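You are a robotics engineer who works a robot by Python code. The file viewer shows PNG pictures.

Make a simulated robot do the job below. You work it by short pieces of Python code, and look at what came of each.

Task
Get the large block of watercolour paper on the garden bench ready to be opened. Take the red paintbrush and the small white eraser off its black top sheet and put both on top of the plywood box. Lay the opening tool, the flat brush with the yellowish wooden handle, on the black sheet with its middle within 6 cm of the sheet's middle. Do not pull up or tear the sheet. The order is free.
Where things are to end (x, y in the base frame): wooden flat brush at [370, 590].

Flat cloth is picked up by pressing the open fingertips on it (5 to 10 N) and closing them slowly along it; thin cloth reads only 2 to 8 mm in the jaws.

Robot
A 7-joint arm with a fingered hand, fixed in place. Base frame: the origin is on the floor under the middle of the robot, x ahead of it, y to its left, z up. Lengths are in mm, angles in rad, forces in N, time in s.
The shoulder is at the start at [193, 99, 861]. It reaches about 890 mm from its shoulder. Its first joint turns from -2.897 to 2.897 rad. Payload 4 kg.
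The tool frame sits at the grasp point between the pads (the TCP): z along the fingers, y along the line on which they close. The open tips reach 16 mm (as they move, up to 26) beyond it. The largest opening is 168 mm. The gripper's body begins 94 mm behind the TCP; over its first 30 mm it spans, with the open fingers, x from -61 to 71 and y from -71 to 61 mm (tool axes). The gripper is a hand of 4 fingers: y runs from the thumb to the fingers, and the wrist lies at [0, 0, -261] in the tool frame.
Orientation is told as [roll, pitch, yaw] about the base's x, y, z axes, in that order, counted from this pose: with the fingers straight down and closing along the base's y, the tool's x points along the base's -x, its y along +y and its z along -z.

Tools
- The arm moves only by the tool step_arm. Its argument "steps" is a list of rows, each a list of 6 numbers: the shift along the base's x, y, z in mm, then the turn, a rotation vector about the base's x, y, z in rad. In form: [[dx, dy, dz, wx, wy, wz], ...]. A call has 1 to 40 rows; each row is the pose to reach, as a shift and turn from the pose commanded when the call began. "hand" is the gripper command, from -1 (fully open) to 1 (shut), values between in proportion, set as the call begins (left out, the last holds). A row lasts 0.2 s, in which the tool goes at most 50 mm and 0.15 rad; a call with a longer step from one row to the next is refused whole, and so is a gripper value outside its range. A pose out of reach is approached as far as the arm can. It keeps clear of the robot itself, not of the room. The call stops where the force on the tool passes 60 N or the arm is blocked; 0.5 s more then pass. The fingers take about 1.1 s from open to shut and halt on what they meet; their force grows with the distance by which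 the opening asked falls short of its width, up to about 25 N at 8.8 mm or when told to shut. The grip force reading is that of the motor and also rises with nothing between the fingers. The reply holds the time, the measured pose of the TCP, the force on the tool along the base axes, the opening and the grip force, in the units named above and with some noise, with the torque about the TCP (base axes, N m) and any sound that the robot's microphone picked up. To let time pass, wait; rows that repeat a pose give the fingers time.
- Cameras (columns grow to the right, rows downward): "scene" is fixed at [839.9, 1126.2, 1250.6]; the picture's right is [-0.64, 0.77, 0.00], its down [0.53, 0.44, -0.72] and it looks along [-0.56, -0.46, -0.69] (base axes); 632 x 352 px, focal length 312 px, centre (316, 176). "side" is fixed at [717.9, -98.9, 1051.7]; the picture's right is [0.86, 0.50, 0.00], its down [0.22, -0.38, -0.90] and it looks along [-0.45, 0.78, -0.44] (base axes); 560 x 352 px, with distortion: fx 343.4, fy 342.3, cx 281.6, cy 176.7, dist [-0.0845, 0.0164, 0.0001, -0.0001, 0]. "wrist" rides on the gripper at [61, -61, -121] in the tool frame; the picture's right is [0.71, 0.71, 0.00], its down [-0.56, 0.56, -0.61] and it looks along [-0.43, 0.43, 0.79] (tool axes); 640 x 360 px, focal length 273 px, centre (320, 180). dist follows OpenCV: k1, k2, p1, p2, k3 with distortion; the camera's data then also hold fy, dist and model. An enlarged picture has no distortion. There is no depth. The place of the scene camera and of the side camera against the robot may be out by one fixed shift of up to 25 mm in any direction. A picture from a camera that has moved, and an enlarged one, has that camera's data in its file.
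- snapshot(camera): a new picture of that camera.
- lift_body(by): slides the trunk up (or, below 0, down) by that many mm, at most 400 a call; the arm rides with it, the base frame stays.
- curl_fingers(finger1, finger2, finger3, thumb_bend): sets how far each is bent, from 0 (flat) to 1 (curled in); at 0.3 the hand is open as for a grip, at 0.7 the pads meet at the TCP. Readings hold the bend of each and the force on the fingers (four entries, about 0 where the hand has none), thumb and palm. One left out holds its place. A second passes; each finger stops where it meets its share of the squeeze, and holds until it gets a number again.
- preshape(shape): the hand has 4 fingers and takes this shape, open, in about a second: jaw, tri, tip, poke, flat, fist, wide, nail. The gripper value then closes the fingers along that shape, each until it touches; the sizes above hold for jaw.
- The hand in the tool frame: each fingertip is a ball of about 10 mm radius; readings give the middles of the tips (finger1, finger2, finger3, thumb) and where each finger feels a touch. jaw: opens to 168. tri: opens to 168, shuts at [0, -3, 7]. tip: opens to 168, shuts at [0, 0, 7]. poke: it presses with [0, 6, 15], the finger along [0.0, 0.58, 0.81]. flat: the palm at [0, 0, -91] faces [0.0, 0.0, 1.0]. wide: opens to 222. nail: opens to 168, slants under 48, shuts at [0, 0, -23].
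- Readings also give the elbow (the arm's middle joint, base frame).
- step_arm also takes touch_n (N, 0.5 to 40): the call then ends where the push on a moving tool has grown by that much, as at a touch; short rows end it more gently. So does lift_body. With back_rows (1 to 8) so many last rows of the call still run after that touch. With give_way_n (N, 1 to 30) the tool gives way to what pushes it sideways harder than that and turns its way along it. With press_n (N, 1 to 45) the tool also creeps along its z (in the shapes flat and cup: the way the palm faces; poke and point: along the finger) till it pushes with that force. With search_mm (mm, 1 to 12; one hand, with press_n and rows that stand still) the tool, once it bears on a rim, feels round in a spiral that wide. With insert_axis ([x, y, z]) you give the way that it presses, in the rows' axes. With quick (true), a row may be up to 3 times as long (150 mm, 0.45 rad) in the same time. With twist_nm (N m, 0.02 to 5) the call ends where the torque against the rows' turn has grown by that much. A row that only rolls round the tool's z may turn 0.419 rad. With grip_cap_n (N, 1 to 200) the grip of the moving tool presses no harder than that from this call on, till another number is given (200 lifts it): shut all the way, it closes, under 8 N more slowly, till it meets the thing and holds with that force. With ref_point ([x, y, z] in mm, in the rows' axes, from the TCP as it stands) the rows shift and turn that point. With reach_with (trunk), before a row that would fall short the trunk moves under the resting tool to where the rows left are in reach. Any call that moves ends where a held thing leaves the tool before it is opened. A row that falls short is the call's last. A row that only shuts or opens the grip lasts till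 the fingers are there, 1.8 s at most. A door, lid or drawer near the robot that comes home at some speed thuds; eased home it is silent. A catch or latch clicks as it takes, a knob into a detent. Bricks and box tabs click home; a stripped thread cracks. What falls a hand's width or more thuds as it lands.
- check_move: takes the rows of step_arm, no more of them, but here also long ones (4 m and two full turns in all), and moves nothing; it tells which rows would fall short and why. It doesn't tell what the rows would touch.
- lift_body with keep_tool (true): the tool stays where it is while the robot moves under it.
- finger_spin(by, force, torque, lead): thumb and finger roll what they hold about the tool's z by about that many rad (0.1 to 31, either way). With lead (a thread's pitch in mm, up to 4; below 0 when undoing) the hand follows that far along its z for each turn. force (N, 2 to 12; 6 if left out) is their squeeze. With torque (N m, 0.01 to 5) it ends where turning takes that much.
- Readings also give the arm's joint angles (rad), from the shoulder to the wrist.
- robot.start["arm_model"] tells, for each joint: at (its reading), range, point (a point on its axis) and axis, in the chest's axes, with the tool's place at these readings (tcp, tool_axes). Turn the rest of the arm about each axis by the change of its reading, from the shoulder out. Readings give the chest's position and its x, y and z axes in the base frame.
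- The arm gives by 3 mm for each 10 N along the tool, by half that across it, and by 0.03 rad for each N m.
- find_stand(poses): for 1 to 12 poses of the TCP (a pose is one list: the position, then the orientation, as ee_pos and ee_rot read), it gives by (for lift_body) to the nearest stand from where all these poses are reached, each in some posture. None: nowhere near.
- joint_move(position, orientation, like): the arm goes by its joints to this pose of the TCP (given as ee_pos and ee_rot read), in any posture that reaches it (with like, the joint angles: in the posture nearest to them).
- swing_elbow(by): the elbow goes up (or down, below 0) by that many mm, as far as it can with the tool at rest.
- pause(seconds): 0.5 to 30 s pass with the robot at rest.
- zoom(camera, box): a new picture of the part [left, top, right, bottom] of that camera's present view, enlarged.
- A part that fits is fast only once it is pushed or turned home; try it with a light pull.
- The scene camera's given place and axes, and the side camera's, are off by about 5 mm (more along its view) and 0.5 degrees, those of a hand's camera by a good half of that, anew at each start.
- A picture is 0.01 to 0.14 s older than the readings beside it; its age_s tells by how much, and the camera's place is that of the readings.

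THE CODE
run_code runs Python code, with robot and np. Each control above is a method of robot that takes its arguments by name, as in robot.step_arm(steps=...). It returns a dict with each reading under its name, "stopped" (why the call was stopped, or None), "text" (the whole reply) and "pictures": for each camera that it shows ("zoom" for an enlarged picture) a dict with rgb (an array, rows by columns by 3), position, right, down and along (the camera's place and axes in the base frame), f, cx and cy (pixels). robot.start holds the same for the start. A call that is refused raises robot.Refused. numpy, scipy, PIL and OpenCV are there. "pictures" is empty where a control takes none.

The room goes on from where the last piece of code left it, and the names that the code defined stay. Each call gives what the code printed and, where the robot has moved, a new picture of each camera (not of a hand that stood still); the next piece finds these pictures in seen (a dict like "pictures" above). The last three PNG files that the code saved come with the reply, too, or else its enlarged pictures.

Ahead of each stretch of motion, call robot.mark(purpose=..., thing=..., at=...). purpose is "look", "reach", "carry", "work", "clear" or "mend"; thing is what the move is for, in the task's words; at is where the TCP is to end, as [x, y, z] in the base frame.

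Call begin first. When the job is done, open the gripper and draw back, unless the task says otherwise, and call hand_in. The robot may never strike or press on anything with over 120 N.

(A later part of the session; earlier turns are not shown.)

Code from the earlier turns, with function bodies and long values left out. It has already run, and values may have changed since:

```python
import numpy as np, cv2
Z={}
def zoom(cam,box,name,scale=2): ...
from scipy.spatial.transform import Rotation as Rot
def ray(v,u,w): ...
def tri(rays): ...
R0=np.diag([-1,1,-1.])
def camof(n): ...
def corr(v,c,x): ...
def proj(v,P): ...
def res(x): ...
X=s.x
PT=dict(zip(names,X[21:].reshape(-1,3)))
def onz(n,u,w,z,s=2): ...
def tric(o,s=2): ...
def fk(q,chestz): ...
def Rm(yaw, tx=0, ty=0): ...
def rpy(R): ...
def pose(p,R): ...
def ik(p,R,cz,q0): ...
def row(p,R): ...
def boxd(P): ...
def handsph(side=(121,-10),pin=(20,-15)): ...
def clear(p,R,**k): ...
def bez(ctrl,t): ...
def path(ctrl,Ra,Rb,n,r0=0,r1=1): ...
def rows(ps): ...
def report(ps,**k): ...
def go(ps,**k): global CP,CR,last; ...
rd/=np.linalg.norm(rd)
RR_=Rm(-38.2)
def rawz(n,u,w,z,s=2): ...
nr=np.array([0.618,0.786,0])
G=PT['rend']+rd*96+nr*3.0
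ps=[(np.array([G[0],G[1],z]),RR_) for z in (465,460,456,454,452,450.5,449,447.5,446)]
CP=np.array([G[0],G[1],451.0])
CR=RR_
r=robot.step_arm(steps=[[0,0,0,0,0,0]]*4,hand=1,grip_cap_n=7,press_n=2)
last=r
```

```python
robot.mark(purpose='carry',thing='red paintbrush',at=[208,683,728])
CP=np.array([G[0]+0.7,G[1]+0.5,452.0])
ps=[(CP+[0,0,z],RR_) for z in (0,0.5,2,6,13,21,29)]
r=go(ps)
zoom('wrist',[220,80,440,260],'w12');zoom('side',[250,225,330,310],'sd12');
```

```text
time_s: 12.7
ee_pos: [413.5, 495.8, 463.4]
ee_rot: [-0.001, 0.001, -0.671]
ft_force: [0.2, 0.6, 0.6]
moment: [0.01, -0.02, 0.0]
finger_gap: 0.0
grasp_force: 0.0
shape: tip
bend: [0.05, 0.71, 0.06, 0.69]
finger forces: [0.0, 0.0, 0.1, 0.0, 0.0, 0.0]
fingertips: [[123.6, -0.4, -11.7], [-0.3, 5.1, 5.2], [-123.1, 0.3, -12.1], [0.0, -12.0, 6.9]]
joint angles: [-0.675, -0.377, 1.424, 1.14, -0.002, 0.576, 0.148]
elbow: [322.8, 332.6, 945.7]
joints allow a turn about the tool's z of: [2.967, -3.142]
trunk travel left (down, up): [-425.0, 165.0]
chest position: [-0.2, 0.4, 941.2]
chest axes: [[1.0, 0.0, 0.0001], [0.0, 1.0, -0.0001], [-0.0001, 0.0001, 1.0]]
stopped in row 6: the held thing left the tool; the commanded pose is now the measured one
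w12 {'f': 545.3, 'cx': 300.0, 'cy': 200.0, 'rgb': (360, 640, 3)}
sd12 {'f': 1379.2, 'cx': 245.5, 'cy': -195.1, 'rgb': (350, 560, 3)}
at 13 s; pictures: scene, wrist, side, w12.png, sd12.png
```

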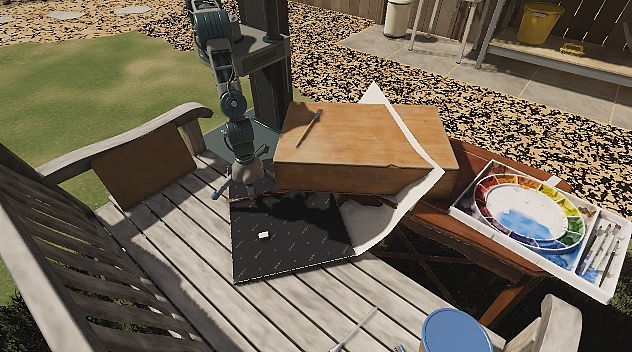

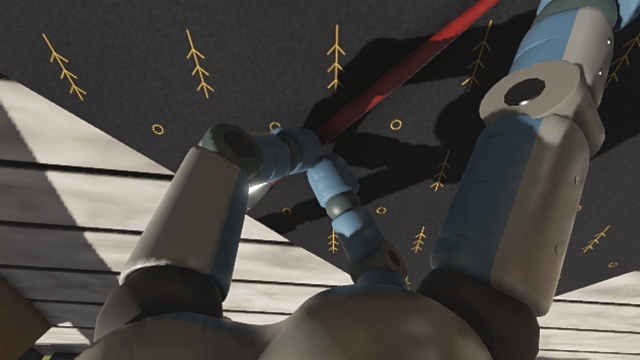

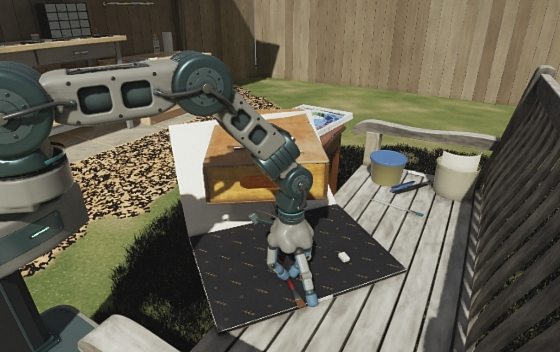

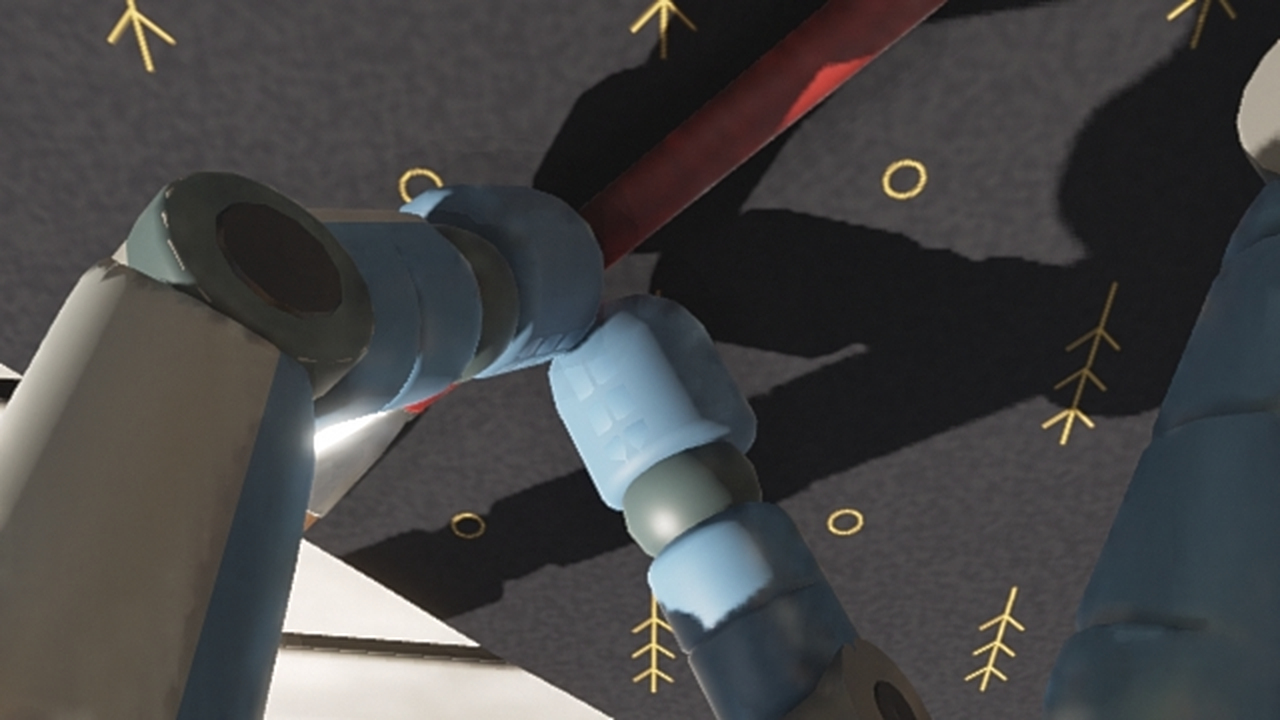

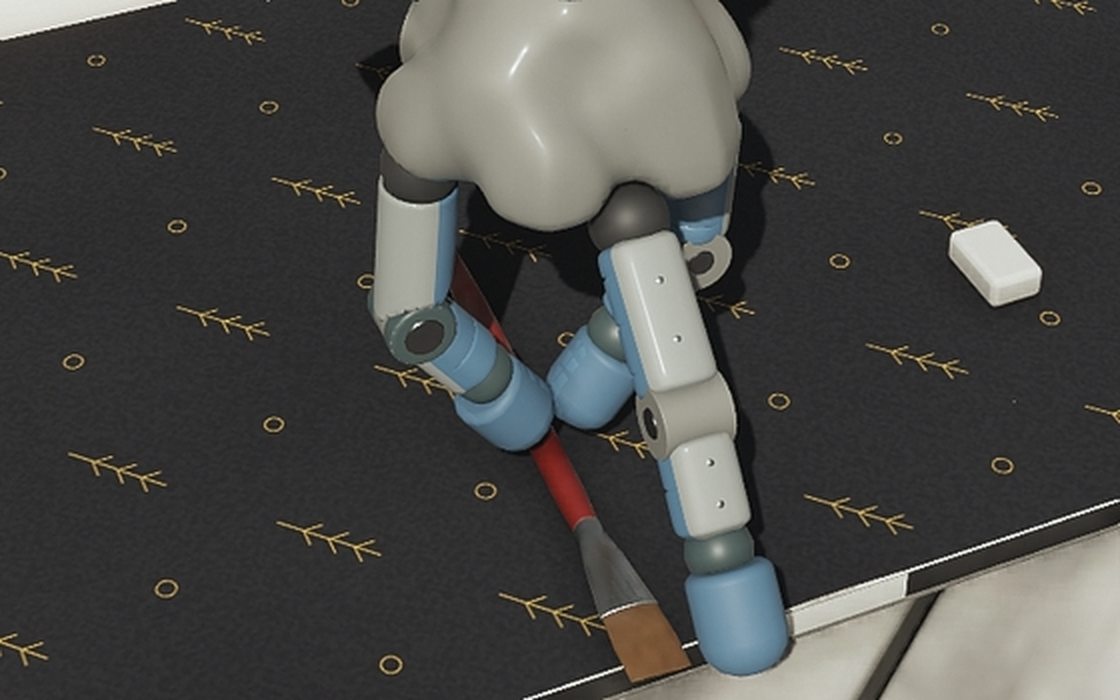

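```python
zoom('wrist',[270,115,390,215],'w13');zoom('side',[268,252,312,282],'sd13');zoom('scene',[205,165,285,210],'sc13')
def ontoolx(n,u,w,x,p,R,c=True,s=2):
    v=corr(Z[n],camof(n),X) if c else Z[n]
    o,d=ray(v,u/s,w/s);o=R.T@(o-p);d=R.T@d;return o+d*(x-o[0])/d[0]
print('knuckle tip-shape',ontoolx('w10',185,200,13,np.array([413.7,495,451.5]),RR_,False).round(1),ontoolx('sd10',373,323,-13,np.array([413.7,495,451.5]),RR_).round(1))
print('knuckle nail',ontoolx('sd9',343,360,-13,np.array([411.3,491.7,487.0]),RR_).round(1),ontoolx('sd9',713,268,-13,np.array([411.3,491.7,487.0]),RR_).round(1))
print('seat',tric([('sc1',186,319),('sd1',521,191)],1))
```

```text
w13 {'f': 981.6, 'cx': 284.0, 'cy': 234.0, 'rgb': (360, 640, 3)}
sd13 {'f': 3907.1, 'cx': 183.2, 'cy': -862.7, 'rgb': (350, 560, 3)}
sc13 {'f': 2439.6, 'cx': 871.4, 'cy': 86.0, 'rgb': (352, 632, 3)}
knuckle tip-shape [ 13.  -55.7 -47.7] [-13.  -57.8 -44.3]
knuckle nail [-13.  -75.2 -53.4] [-13.   75.3 -52.8]
seat (array([663.38207844, 686.10715462, 417.73072588]), [0.6, 0.6])
at 13 s; pictures: w13.png, sd13.png, sc13.png
```

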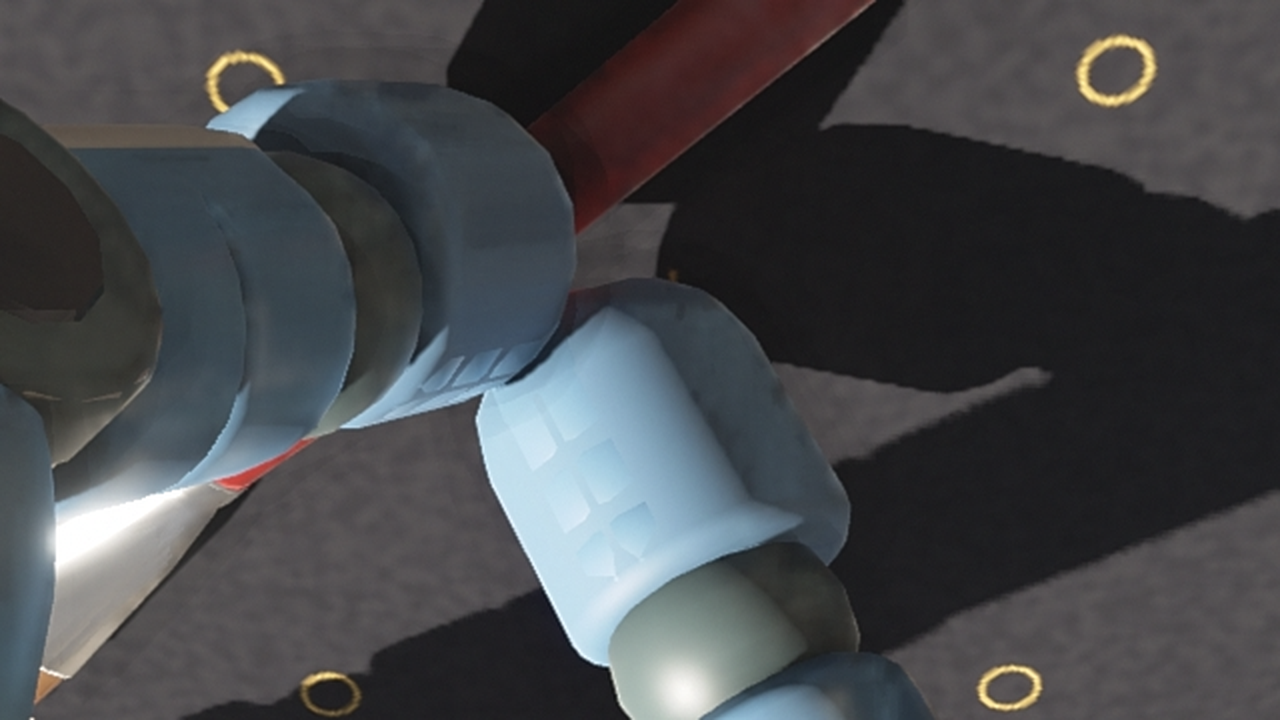

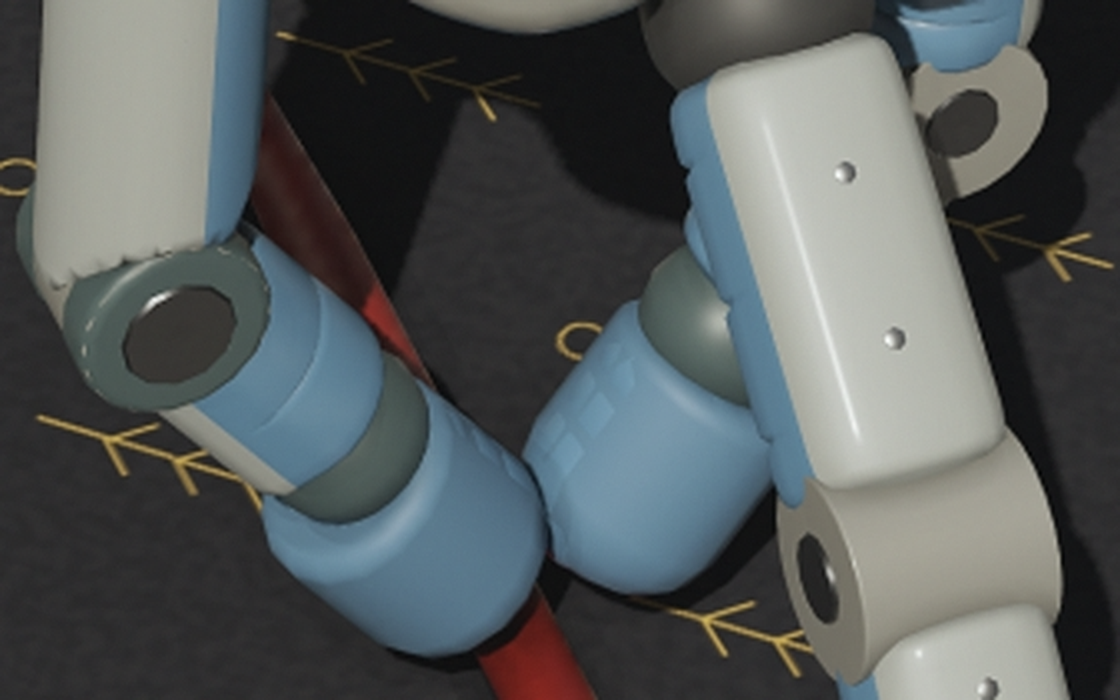

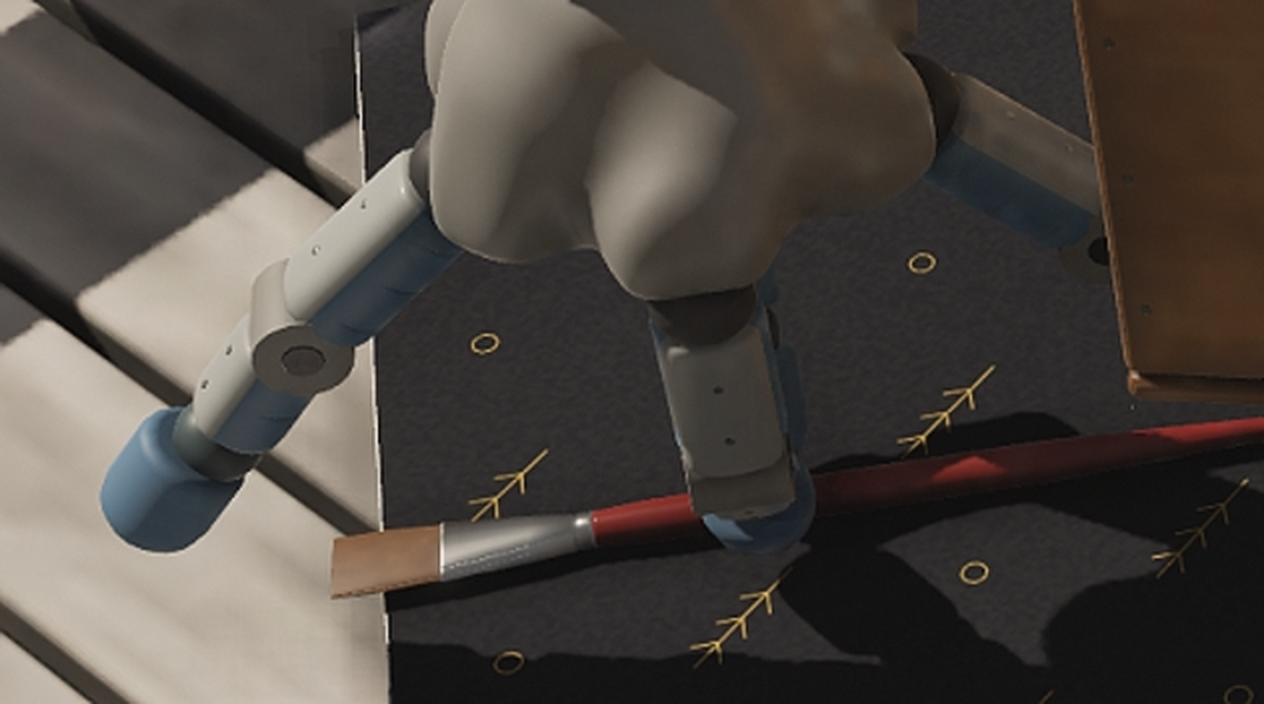

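```python
for k,a,b in[('rfer',(593,526),(585,520)),('rbr',(441,552),(627,610)),('rend',(331,570),(657,676))]:
    print(k,tric([('sc13',*a),('sd12',*b)]),PT[k].round(1))
zoom('scene',[225,185,297,225],'sc14')
print(onz('sc13',1260,431,441.5).round(1),onz('sc13',900,483,440).round(1))
for p in[(575,180),(780,10)]: print(rawz('w13',*p,440).round(1))
```

```text
rfer (array([438.92376017, 466.59700114, 439.98973236]), [0.5, 0.5]) [441.7 469.1 439. ]
rbr (array([464.53167448, 444.2418945 , 437.31101067]), [0.2, 0.2]) [468.4 448.4 437.3]
rend (array([482.61921913, 428.19714956, 435.84949687]), [0.4, 0.4]) [487.4 433.3 436.5]
sc14 {'f': 2737.6, 'cx': 798.8, 'cy': -78.6, 'rgb': (352, 632, 3)}
[325.3 563.  441.5] [387.2 510.3 440. ]
[408.5 496.7 440. ]
[391.6 510.8 440. ]
at 13 s; pictures: sc14.png
```

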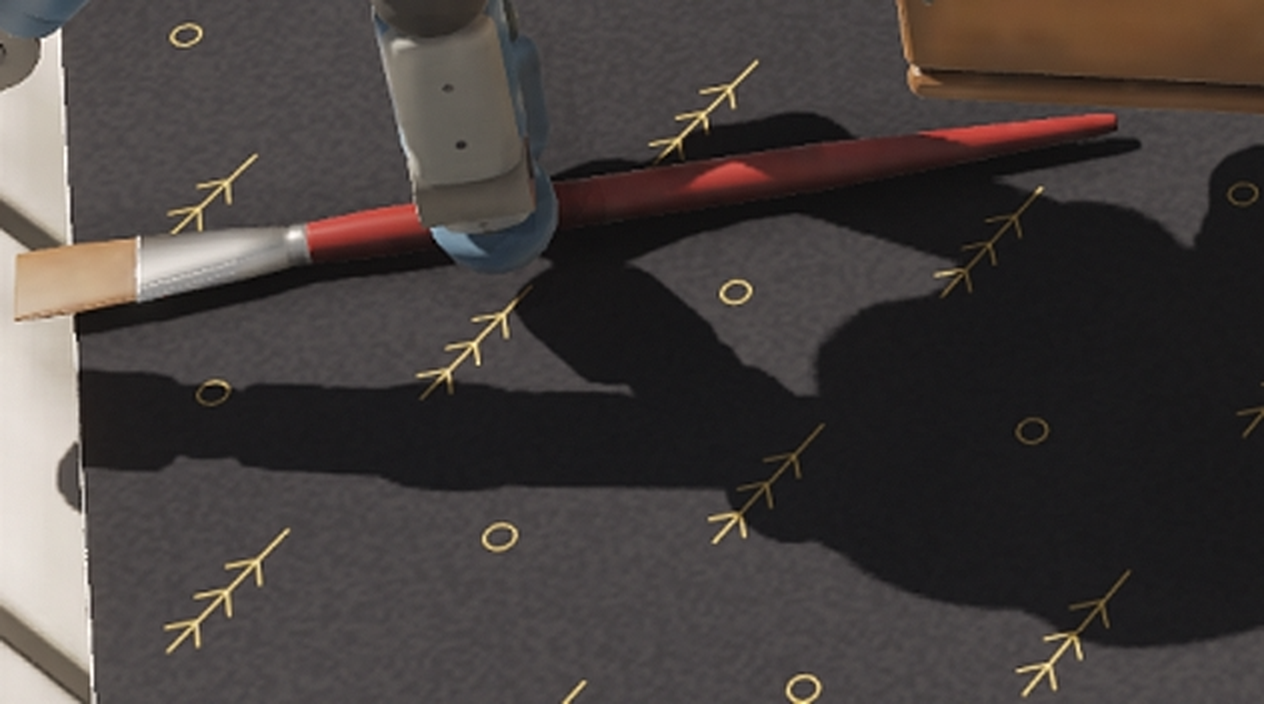

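```python
e0=np.array([482.6,428.2,435]);e1=onz('sc14',1117,121,442);rd=e1-e0;rd[2]=0;print(e1,np.linalg.norm(rd));rd/=np.linalg.norm(rd)
yawr=np.degrees(np.arctan2(-rd[1],-rd[0]));print(yawr)
G=e0+rd*106+np.array([3,1.3,0]);print(G)
RN=Rm(yawr+4,ty=3.7)
T=G-RN@np.array([0,0,-13.4]);print(T)
robot.mark(purpose='mend',thing='red paintbrush',at=T.round().tolist())
r=robot.preshape(shape='nail');print(r['fingertips'],r['ft_force'])
ps=path([CP,CP+[0,0,8],T+[0,0,52],T+[0,0,40]],CR,RN,6)
report(ps)
r=go(ps,hand=0.74,grip_cap_n=200)
```

```text
[315.2623358  570.54169662 442.        ] 219.6885351019236
-40.385338704311906
[404.85936237 498.18005121 435.        ]
[404.16321291 498.69302194 421.62793072]
[[123.6, -0.4, -11.7], [-0.5, 87.4, 8.8], [-123.5, -0.3, -12.6], [-0.3, -90.5, 7.8]] [-0.3, 0.7, 0.8]
[413. 496. 465.] step 2 0.007 (50, [64.0, -64.0, -128.0])
[412. 496. 468.] step 4 0.013 (50, [64.0, -64.0, -128.0])
[407. 498. 470.] step 5 0.02 (49, [64.0, -64.0, -128.0])
[405. 499. 466.] step 4 0.017 (50, [64.0, -64.0, -128.0])
[404. 499. 463.] step 3 0.011 (51, [64.0, -64.0, -128.0])
[404. 499. 462.] step 2 0.006 (52, [64.0, -64.0, -128.0])
every row is in reach
fingertips at the last pose, as now bent (base frame): [[305.0, 571.0, 481.0], [456.0, 570.0, 452.0], [504.0, 425.0, 466.0], [350.0, 425.0, 452.0]]
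time_s: 15.3
ee_pos: [405.0, 498.7, 460.4]
ee_rot: [0.005, 0.062, -0.633]
ft_force: [-0.4, 0.4, 0.8]
moment: [0.0, 0.01, 0.01]
finger_gap: 60.0
grasp_force: 0.1
shape: nail
bend: [0.05, 0.57, 0.06, 0.45]
finger forces: [0.0, 0.0, 0.0, 0.0, 0.1, 0.0]
fingertips: [[123.6, -0.4, -11.7], [-0.2, 41.1, -4.2], [-123.5, -0.3, -12.6], [-0.1, -35.8, -12.7]]
joint angles: [-0.654, -0.377, 1.422, 1.159, -0.072, 0.548, 0.133]
elbow: [326.4, 325.8, 944.7]
joints allow a turn about the tool's z of: [2.967, -3.142]
trunk travel left (down, up): [-425.0, 165.0]
chest position: [-0.1, 0.5, 941.2]
chest axes: [[1.0, 0.0, 0.0], [0.0, 1.0, -0.0002], [0.0, 0.0002, 1.0]]
at 15 s; pictures: scene, wrist, side
```

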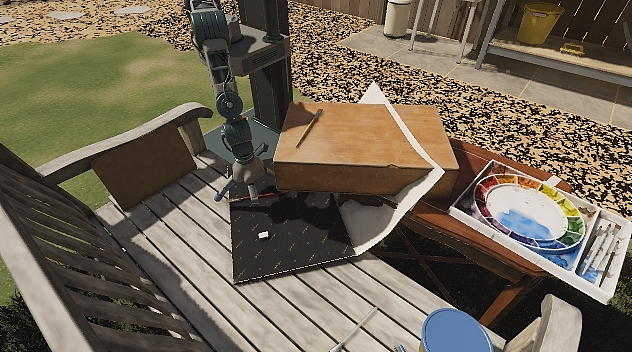

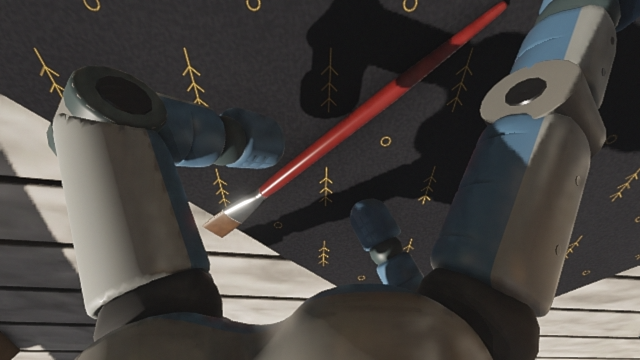

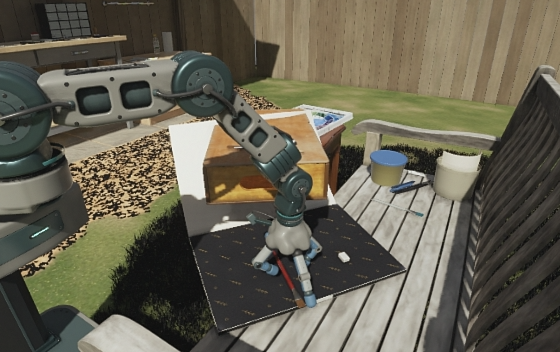

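```python
ps=[(T+[0,0,z],RN) for z in (36,31,26,21,16,12,8,5,3,1,-1,-3,-5)]
r=go(ps,touch_n=3)
zoom('wrist',[160,0,560,260],'w15');zoom('side',[245,235,335,315],'sd15');zoom('scene',[200,160,290,210],'sc15');
```

```text
time_s: 18.6
ee_pos: [405.3, 498.0, 426.3]
ee_rot: [0.005, 0.072, -0.632]
ft_force: [0.4, -0.2, 0.5]
moment: [0.11, 0.1, 0.0]
finger_gap: 21.6
grasp_force: 0.0
shape: nail
bend: [0.03, 0.72, 0.04, 0.5]
finger forces: [0.1, 0.1, 0.1, 0.0, 0.0, 0.0]
fingertips: [[125.3, 0.6, -12.8], [0.4, 20.7, -23.9], [-124.0, 0.1, -12.6], [-0.2, -20.2, -22.9]]
joint angles: [-0.682, -0.332, 1.557, 1.023, -0.082, 0.55, 0.119]
elbow: [328.0, 327.6, 910.0]
joints allow a turn about the tool's z of: [2.967, -3.142]
trunk travel left (down, up): [-425.0, 165.0]
chest position: [-0.1, 0.5, 941.2]
chest axes: [[1.0, 0.0, 0.0], [0.0, 1.0, -0.0002], [0.0, 0.0002, 1.0]]
stopped in row 11: the force on the tool changed by as much as was asked; the commanded pose now lies on the row's line, as far along as the tool got
w15 {'f': 377.5, 'cx': 264.6, 'cy': 249.2, 'rgb': (360, 640, 3)}
sd15 {'f': 1459.5, 'cx': 243.4, 'cy': -249.4, 'rgb': (350, 560, 3)}
sc15 {'f': 2190.1, 'cx': 814.6, 'cy': 112.8, 'rgb': (352, 632, 3)}
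at 19 s; pictures: scene, wrist, side, w15.png, sd15.png, sc15.png
```

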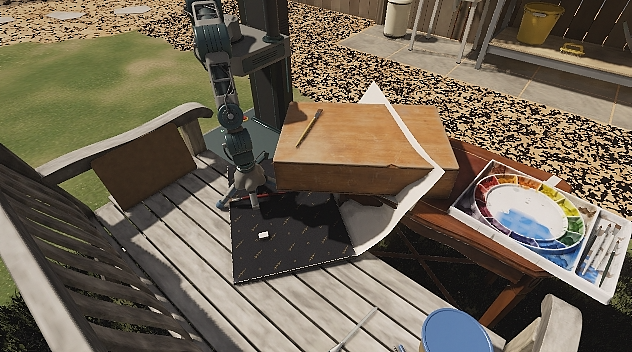

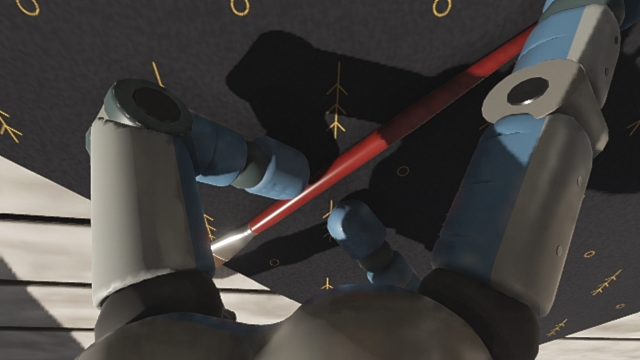

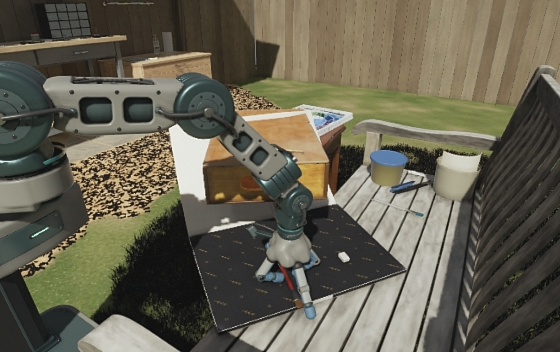

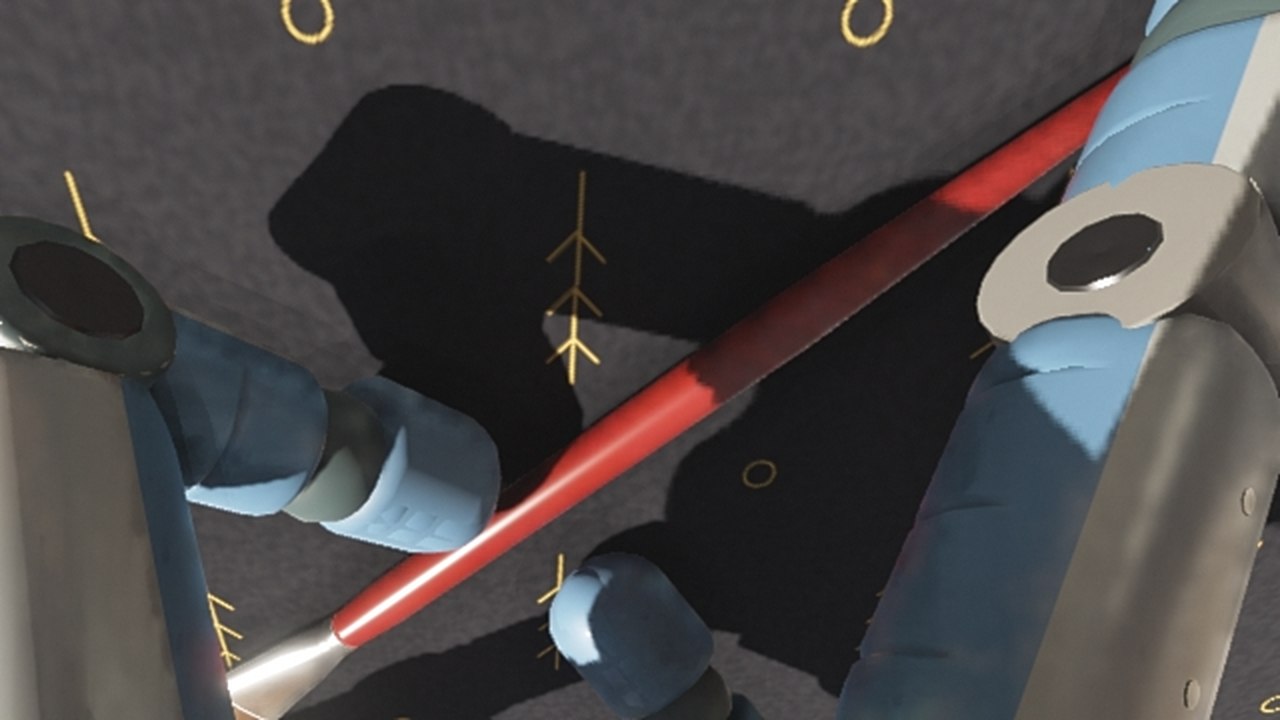

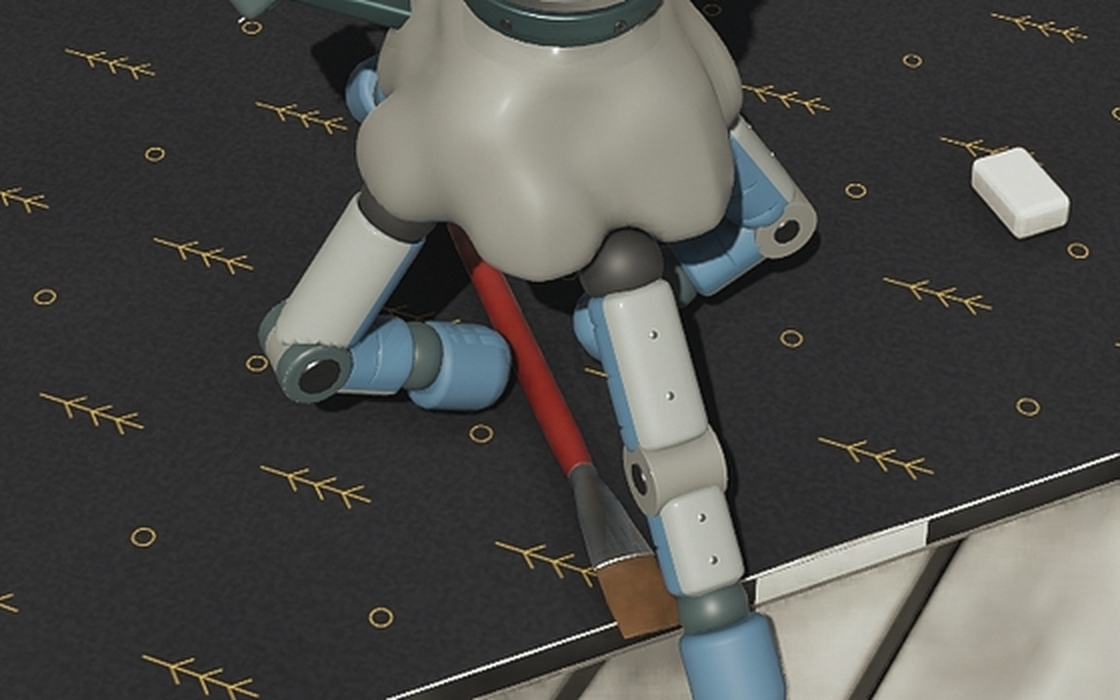

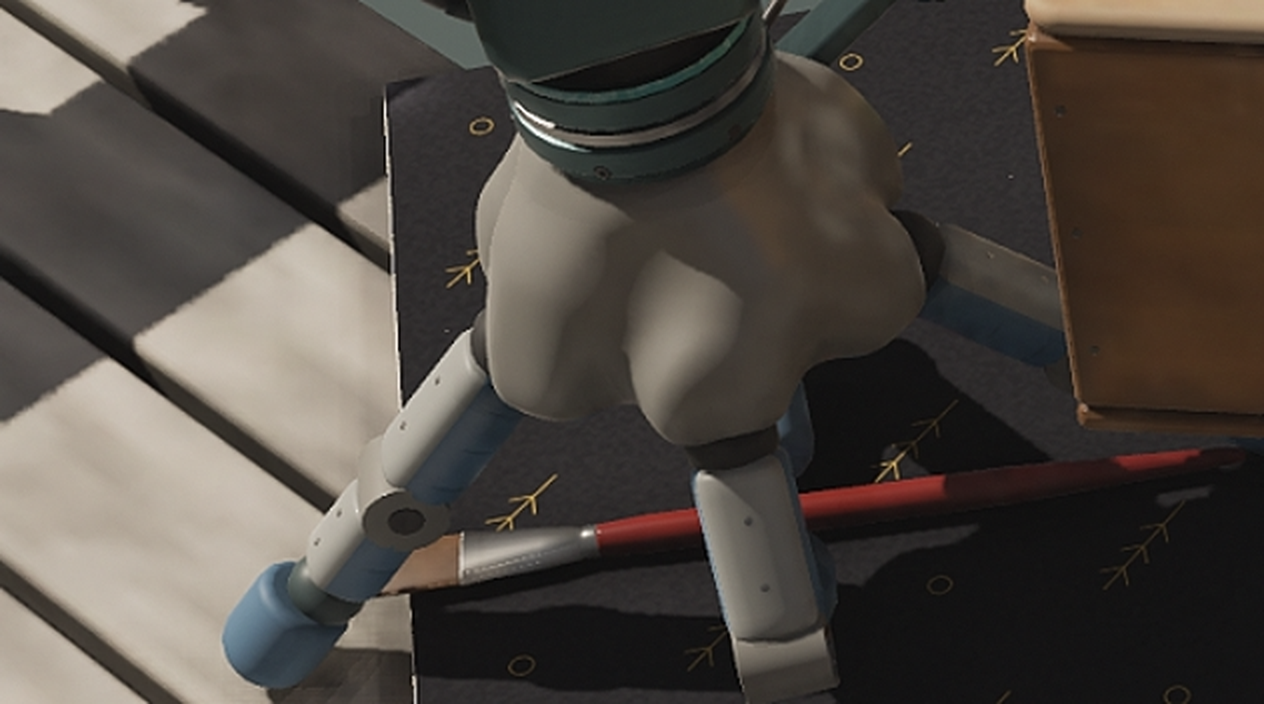

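```python
r=robot.step_arm(steps=[[0,0,0,0,0,0]]*5,press_n=6);print(r['text']);last=r
```

```text
time_s: 19.7
ee_pos: [404.3, 498.3, 423.0]
ee_rot: [0.005, 0.074, -0.631]
ft_force: [0.1, -1.3, 3.9]
mean force: [0.15, -0.36, 3.45]
moment: [0.15, 0.15, -0.04]
finger_gap: 21.6
grasp_force: 0.0
shape: nail
bend: [0.04, 0.72, 0.02, 0.5]
finger forces: [0.2, 0.0, 1.6, 0.0, 0.0, 0.1]
fingertips: [[125.3, 0.2, -14.2], [0.4, 20.7, -23.9], [-124.8, 0.0, -12.5], [-0.2, -20.2, -22.9]]
touch: [-, -, [-125.7, 0.1, -5.1], -]
joint angles: [-0.684, -0.328, 1.564, 1.014, -0.086, 0.552, 0.12]
elbow: [325.3, 326.2, 911.0]
joints allow a turn about the tool's z of: [2.967, -3.142]
trunk travel left (down, up): [-425.0, 165.0]
chest position: [-0.3, 0.3, 941.3]
chest axes: [[1.0, 0.0, 0.0002], [0.0, 1.0, 0.0001], [-0.0002, -0.0001, 1.0]]
at 20 s; pictures: scene, wrist, side
```

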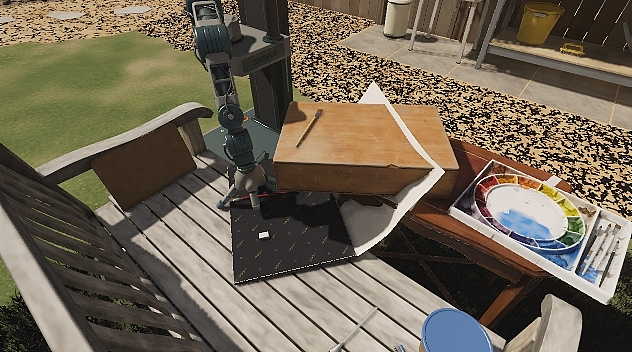

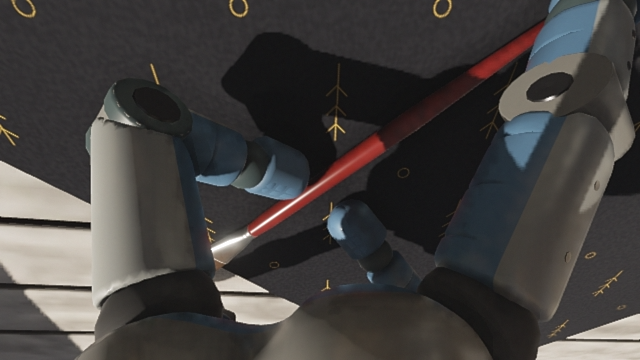

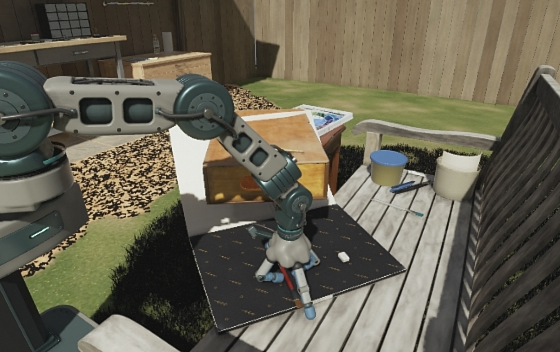

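```python
r=robot.step_arm(steps=[[0,0,0,0,0,0]]*4,press_n=9);print(r['text']);last=r
```

```text
time_s: 21.1
ee_pos: [404.3, 498.0, 425.1]
ee_rot: [0.008, 0.072, -0.633]
ft_force: [1.3, -2.0, 9.2]
mean force: [0.56, -1.42, 7.6]
moment: [0.08, 0.2, -0.01]
finger_gap: 21.6
grasp_force: 0.0
shape: nail
bend: [0.01, 0.72, 0.06, 0.5]
finger forces: [0.2, 0.1, 3.8, 0.0, 0.0, 0.1]
fingertips: [[125.3, 0.2, -14.2], [0.4, 20.7, -23.9], [-123.7, 0.5, -12.9], [-0.2, -20.2, -22.9]]
touch: [-, -, [-124.4, 0.3, -5.8], -]
joint angles: [-0.684, -0.33, 1.566, 1.014, -0.084, 0.548, 0.117]
elbow: [327.9, 324.5, 908.3]
joints allow a turn about the tool's z of: [2.967, -3.142]
trunk travel left (down, up): [-425.0, 165.0]
chest position: [-0.4, 0.0, 941.3]
chest axes: [[1.0, -0.0002, 0.0004], [0.0002, 1.0, 0.0004], [-0.0004, -0.0004, 1.0]]
at 21 s; pictures: scene, wrist, side
```

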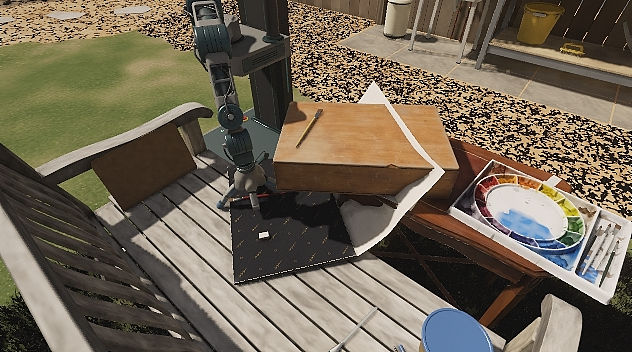

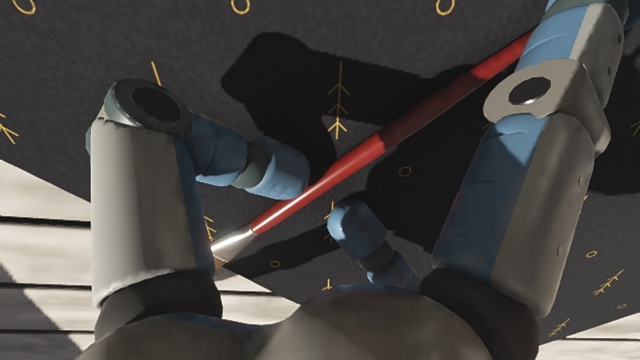

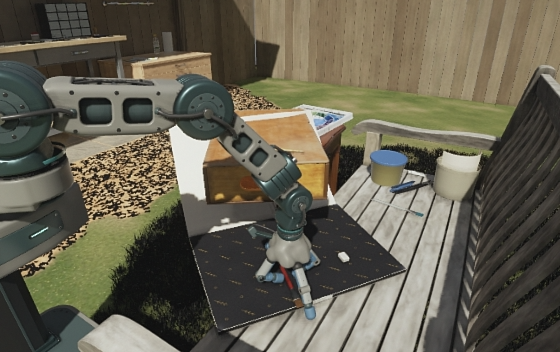

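```python
Rm_=Rot.from_euler('xyz',[0.005,0.072,-0.632]).as_matrix()@R0
for p in[(343,632),(705,385),(958,195)]:
    P=rawz('w15',*p,440.3);print((Rm_.T@(P-np.array([405.3,498,426.3]))).round(1))
r=robot.step_arm(steps=[[0,0,z,0,0,0] for z in(-3.5,-4.5,-5,-5,-5,-5)],hand=1,grip_cap_n=5);print(r['text']);last=r
zoom('wrist',[240,130,420,260],'w16');zoom('side',[255,250,315,300],'sd16');
```

```text
[-44.2  -6.8 -17.3]
[ 39.7   2.6 -11.2]
[83.3  5.  -8. ]
time_s: 22.4
ee_pos: [405.2, 499.6, 421.7]
ee_rot: [0.009, 0.075, -0.629]
ft_force: [0.5, -3.5, 19.2]
mean force: [-0.01, -3.83, 17.91]
moment: [0.15, 0.15, 0.1]
finger_gap: 3.7
grasp_force: 5.2
shape: nail
bend: [0.0, 0.77, 0.0, 0.57]
finger forces: [0.3, 4.4, 7.5, 0.0, 4.4, 0.0]
fingertips: [[126.3, -0.1, -14.0], [-0.4, 11.3, -22.9], [-125.3, 0.3, -14.1], [0.0, -11.5, -23.2]]
touch: [[124.2, 0.3, -8.3], [0.1, 5.2, -20.0], [-126.8, 0.4, -8.0], [-0.7, -4.8, -19.5]]
joint angles: [-0.688, -0.323, 1.578, 0.997, -0.086, 0.552, 0.113]
elbow: [328.2, 327.9, 902.7]
joints allow a turn about the tool's z of: [2.967, -3.142]
trunk travel left (down, up): [-425.0, 165.0]
chest position: [-0.3, -0.1, 941.2]
chest axes: [[1.0, -0.0001, 0.0008], [0.0001, 1.0, 0.001], [-0.0008, -0.001, 1.0]]
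w16 {'f': 755.1, 'cx': 292.3, 'cy': 138.5, 'rgb': (360, 640, 3)}
sd16 {'f': 2341.7, 'cx': 256.4, 'cy': -503.4, 'rgb': (350, 560, 3)}
at 22 s; pictures: scene, wrist, side, w16.png, sd16.png
```

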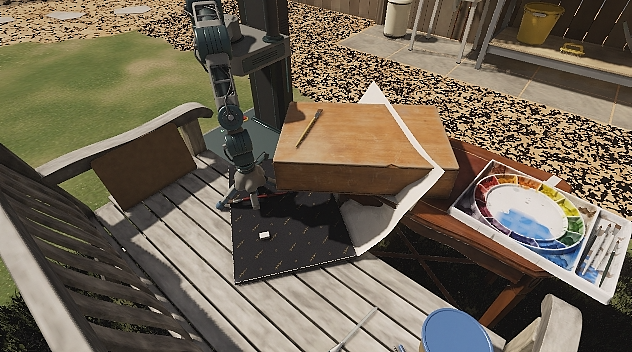

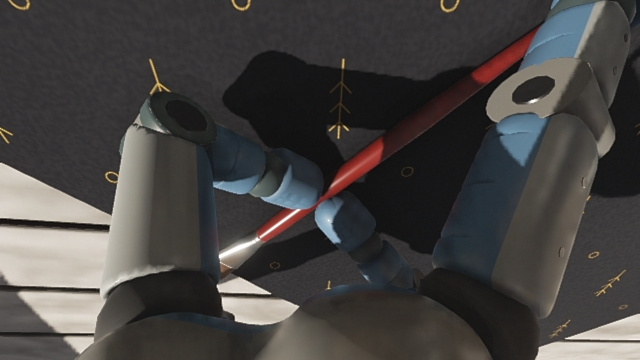

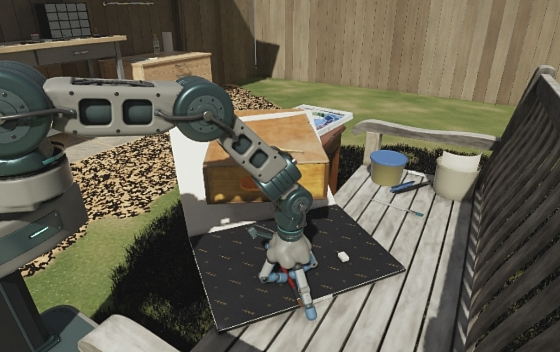

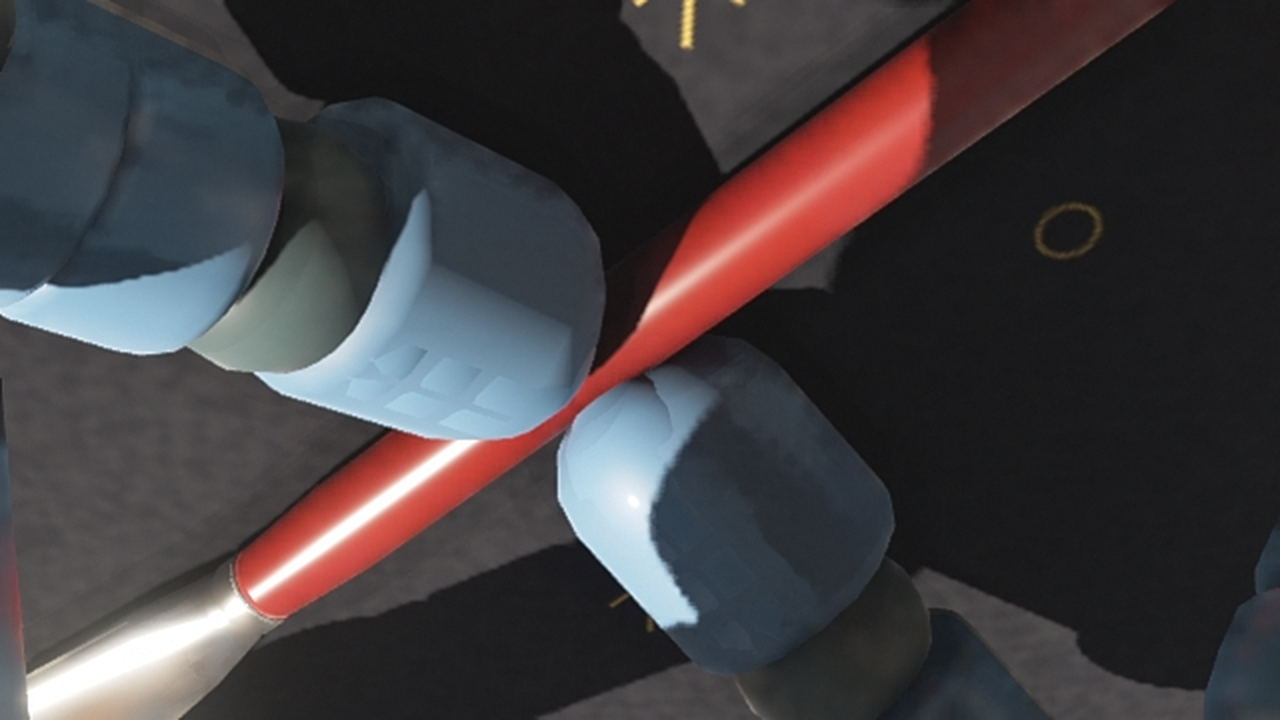

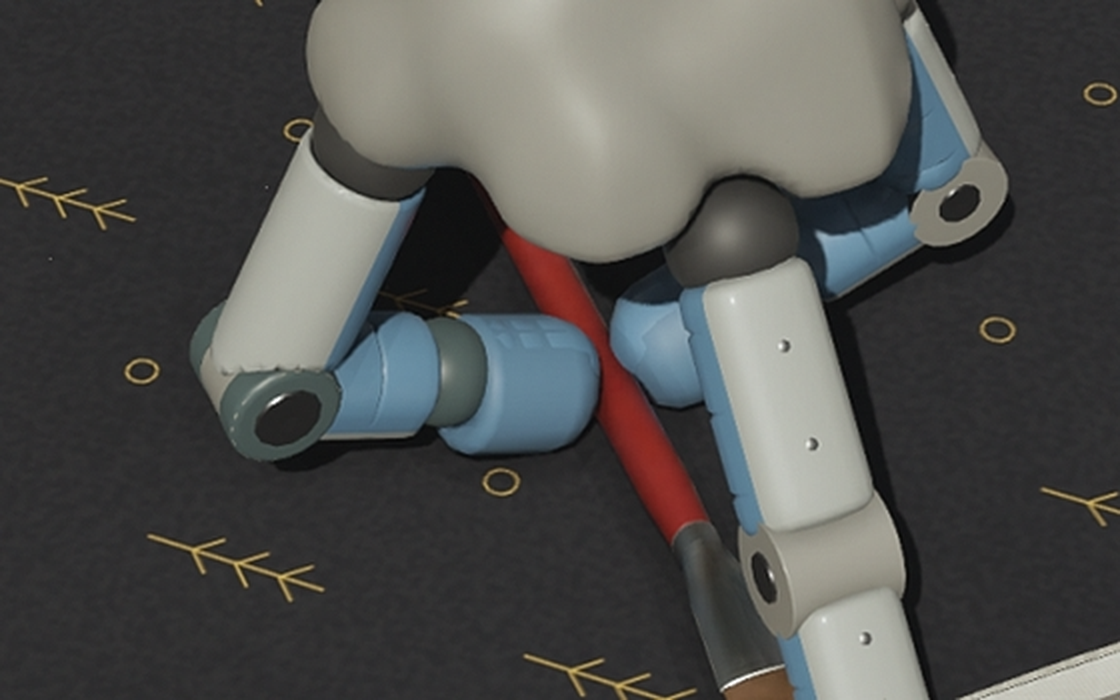

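```python
robot.mark(purpose='carry',thing='red paintbrush',at=[208,683,700])
r=robot.step_arm(steps=[[0,0,z,0,0,0] for z in(3,7,12,19,27,35)]);print(r['text']);last=r
zoom('wrist',[200,100,460,290],'w17');zoom('side',[245,225,335,315],'sd17');
```

```text
time_s: 24.1
ee_pos: [404.7, 498.6, 449.1]
ee_rot: [0.004, 0.066, -0.634]
ft_force: [-0.1, 0.6, -0.4]
moment: [0.02, -0.01, 0.01]
finger_gap: 2.6
grasp_force: 3.1
shape: nail
bend: [0.18, 0.77, 0.18, 0.57]
finger forces: [0.3, 3.3, 0.4, 0.0, 3.3, 0.0]
fingertips: [[108.6, 0.5, -1.1], [-0.2, 11.1, -23.3], [-109.3, 0.0, -0.8], [-0.3, -9.9, -22.5]]
touch: [-, [4.8, 6.4, -14.9], [-99.7, -3.5, -0.8], [-5.2, -5.1, -13.4]]
joint angles: [-0.663, -0.363, 1.461, 1.124, -0.077, 0.545, 0.127]
elbow: [330.8, 327.0, 933.9]
joints allow a turn about the tool's z of: [2.967, -3.142]
trunk travel left (down, up): [-425.0, 165.0]
chest position: [0.1, 0.0, 939.8]
chest axes: [[1.0, -0.0001, 0.0], [0.0001, 1.0, -0.0002], [0.0, 0.0002, 1.0]]
w17 {'f': 516.6, 'cx': 301.1, 'cy': 151.6, 'rgb': (360, 640, 3)}
sd17 {'f': 1299.9, 'cx': 247.4, 'cy': -183.9, 'rgb': (350, 560, 3)}
at 24 s; pictures: scene, wrist, side, w17.png, sd17.png
```

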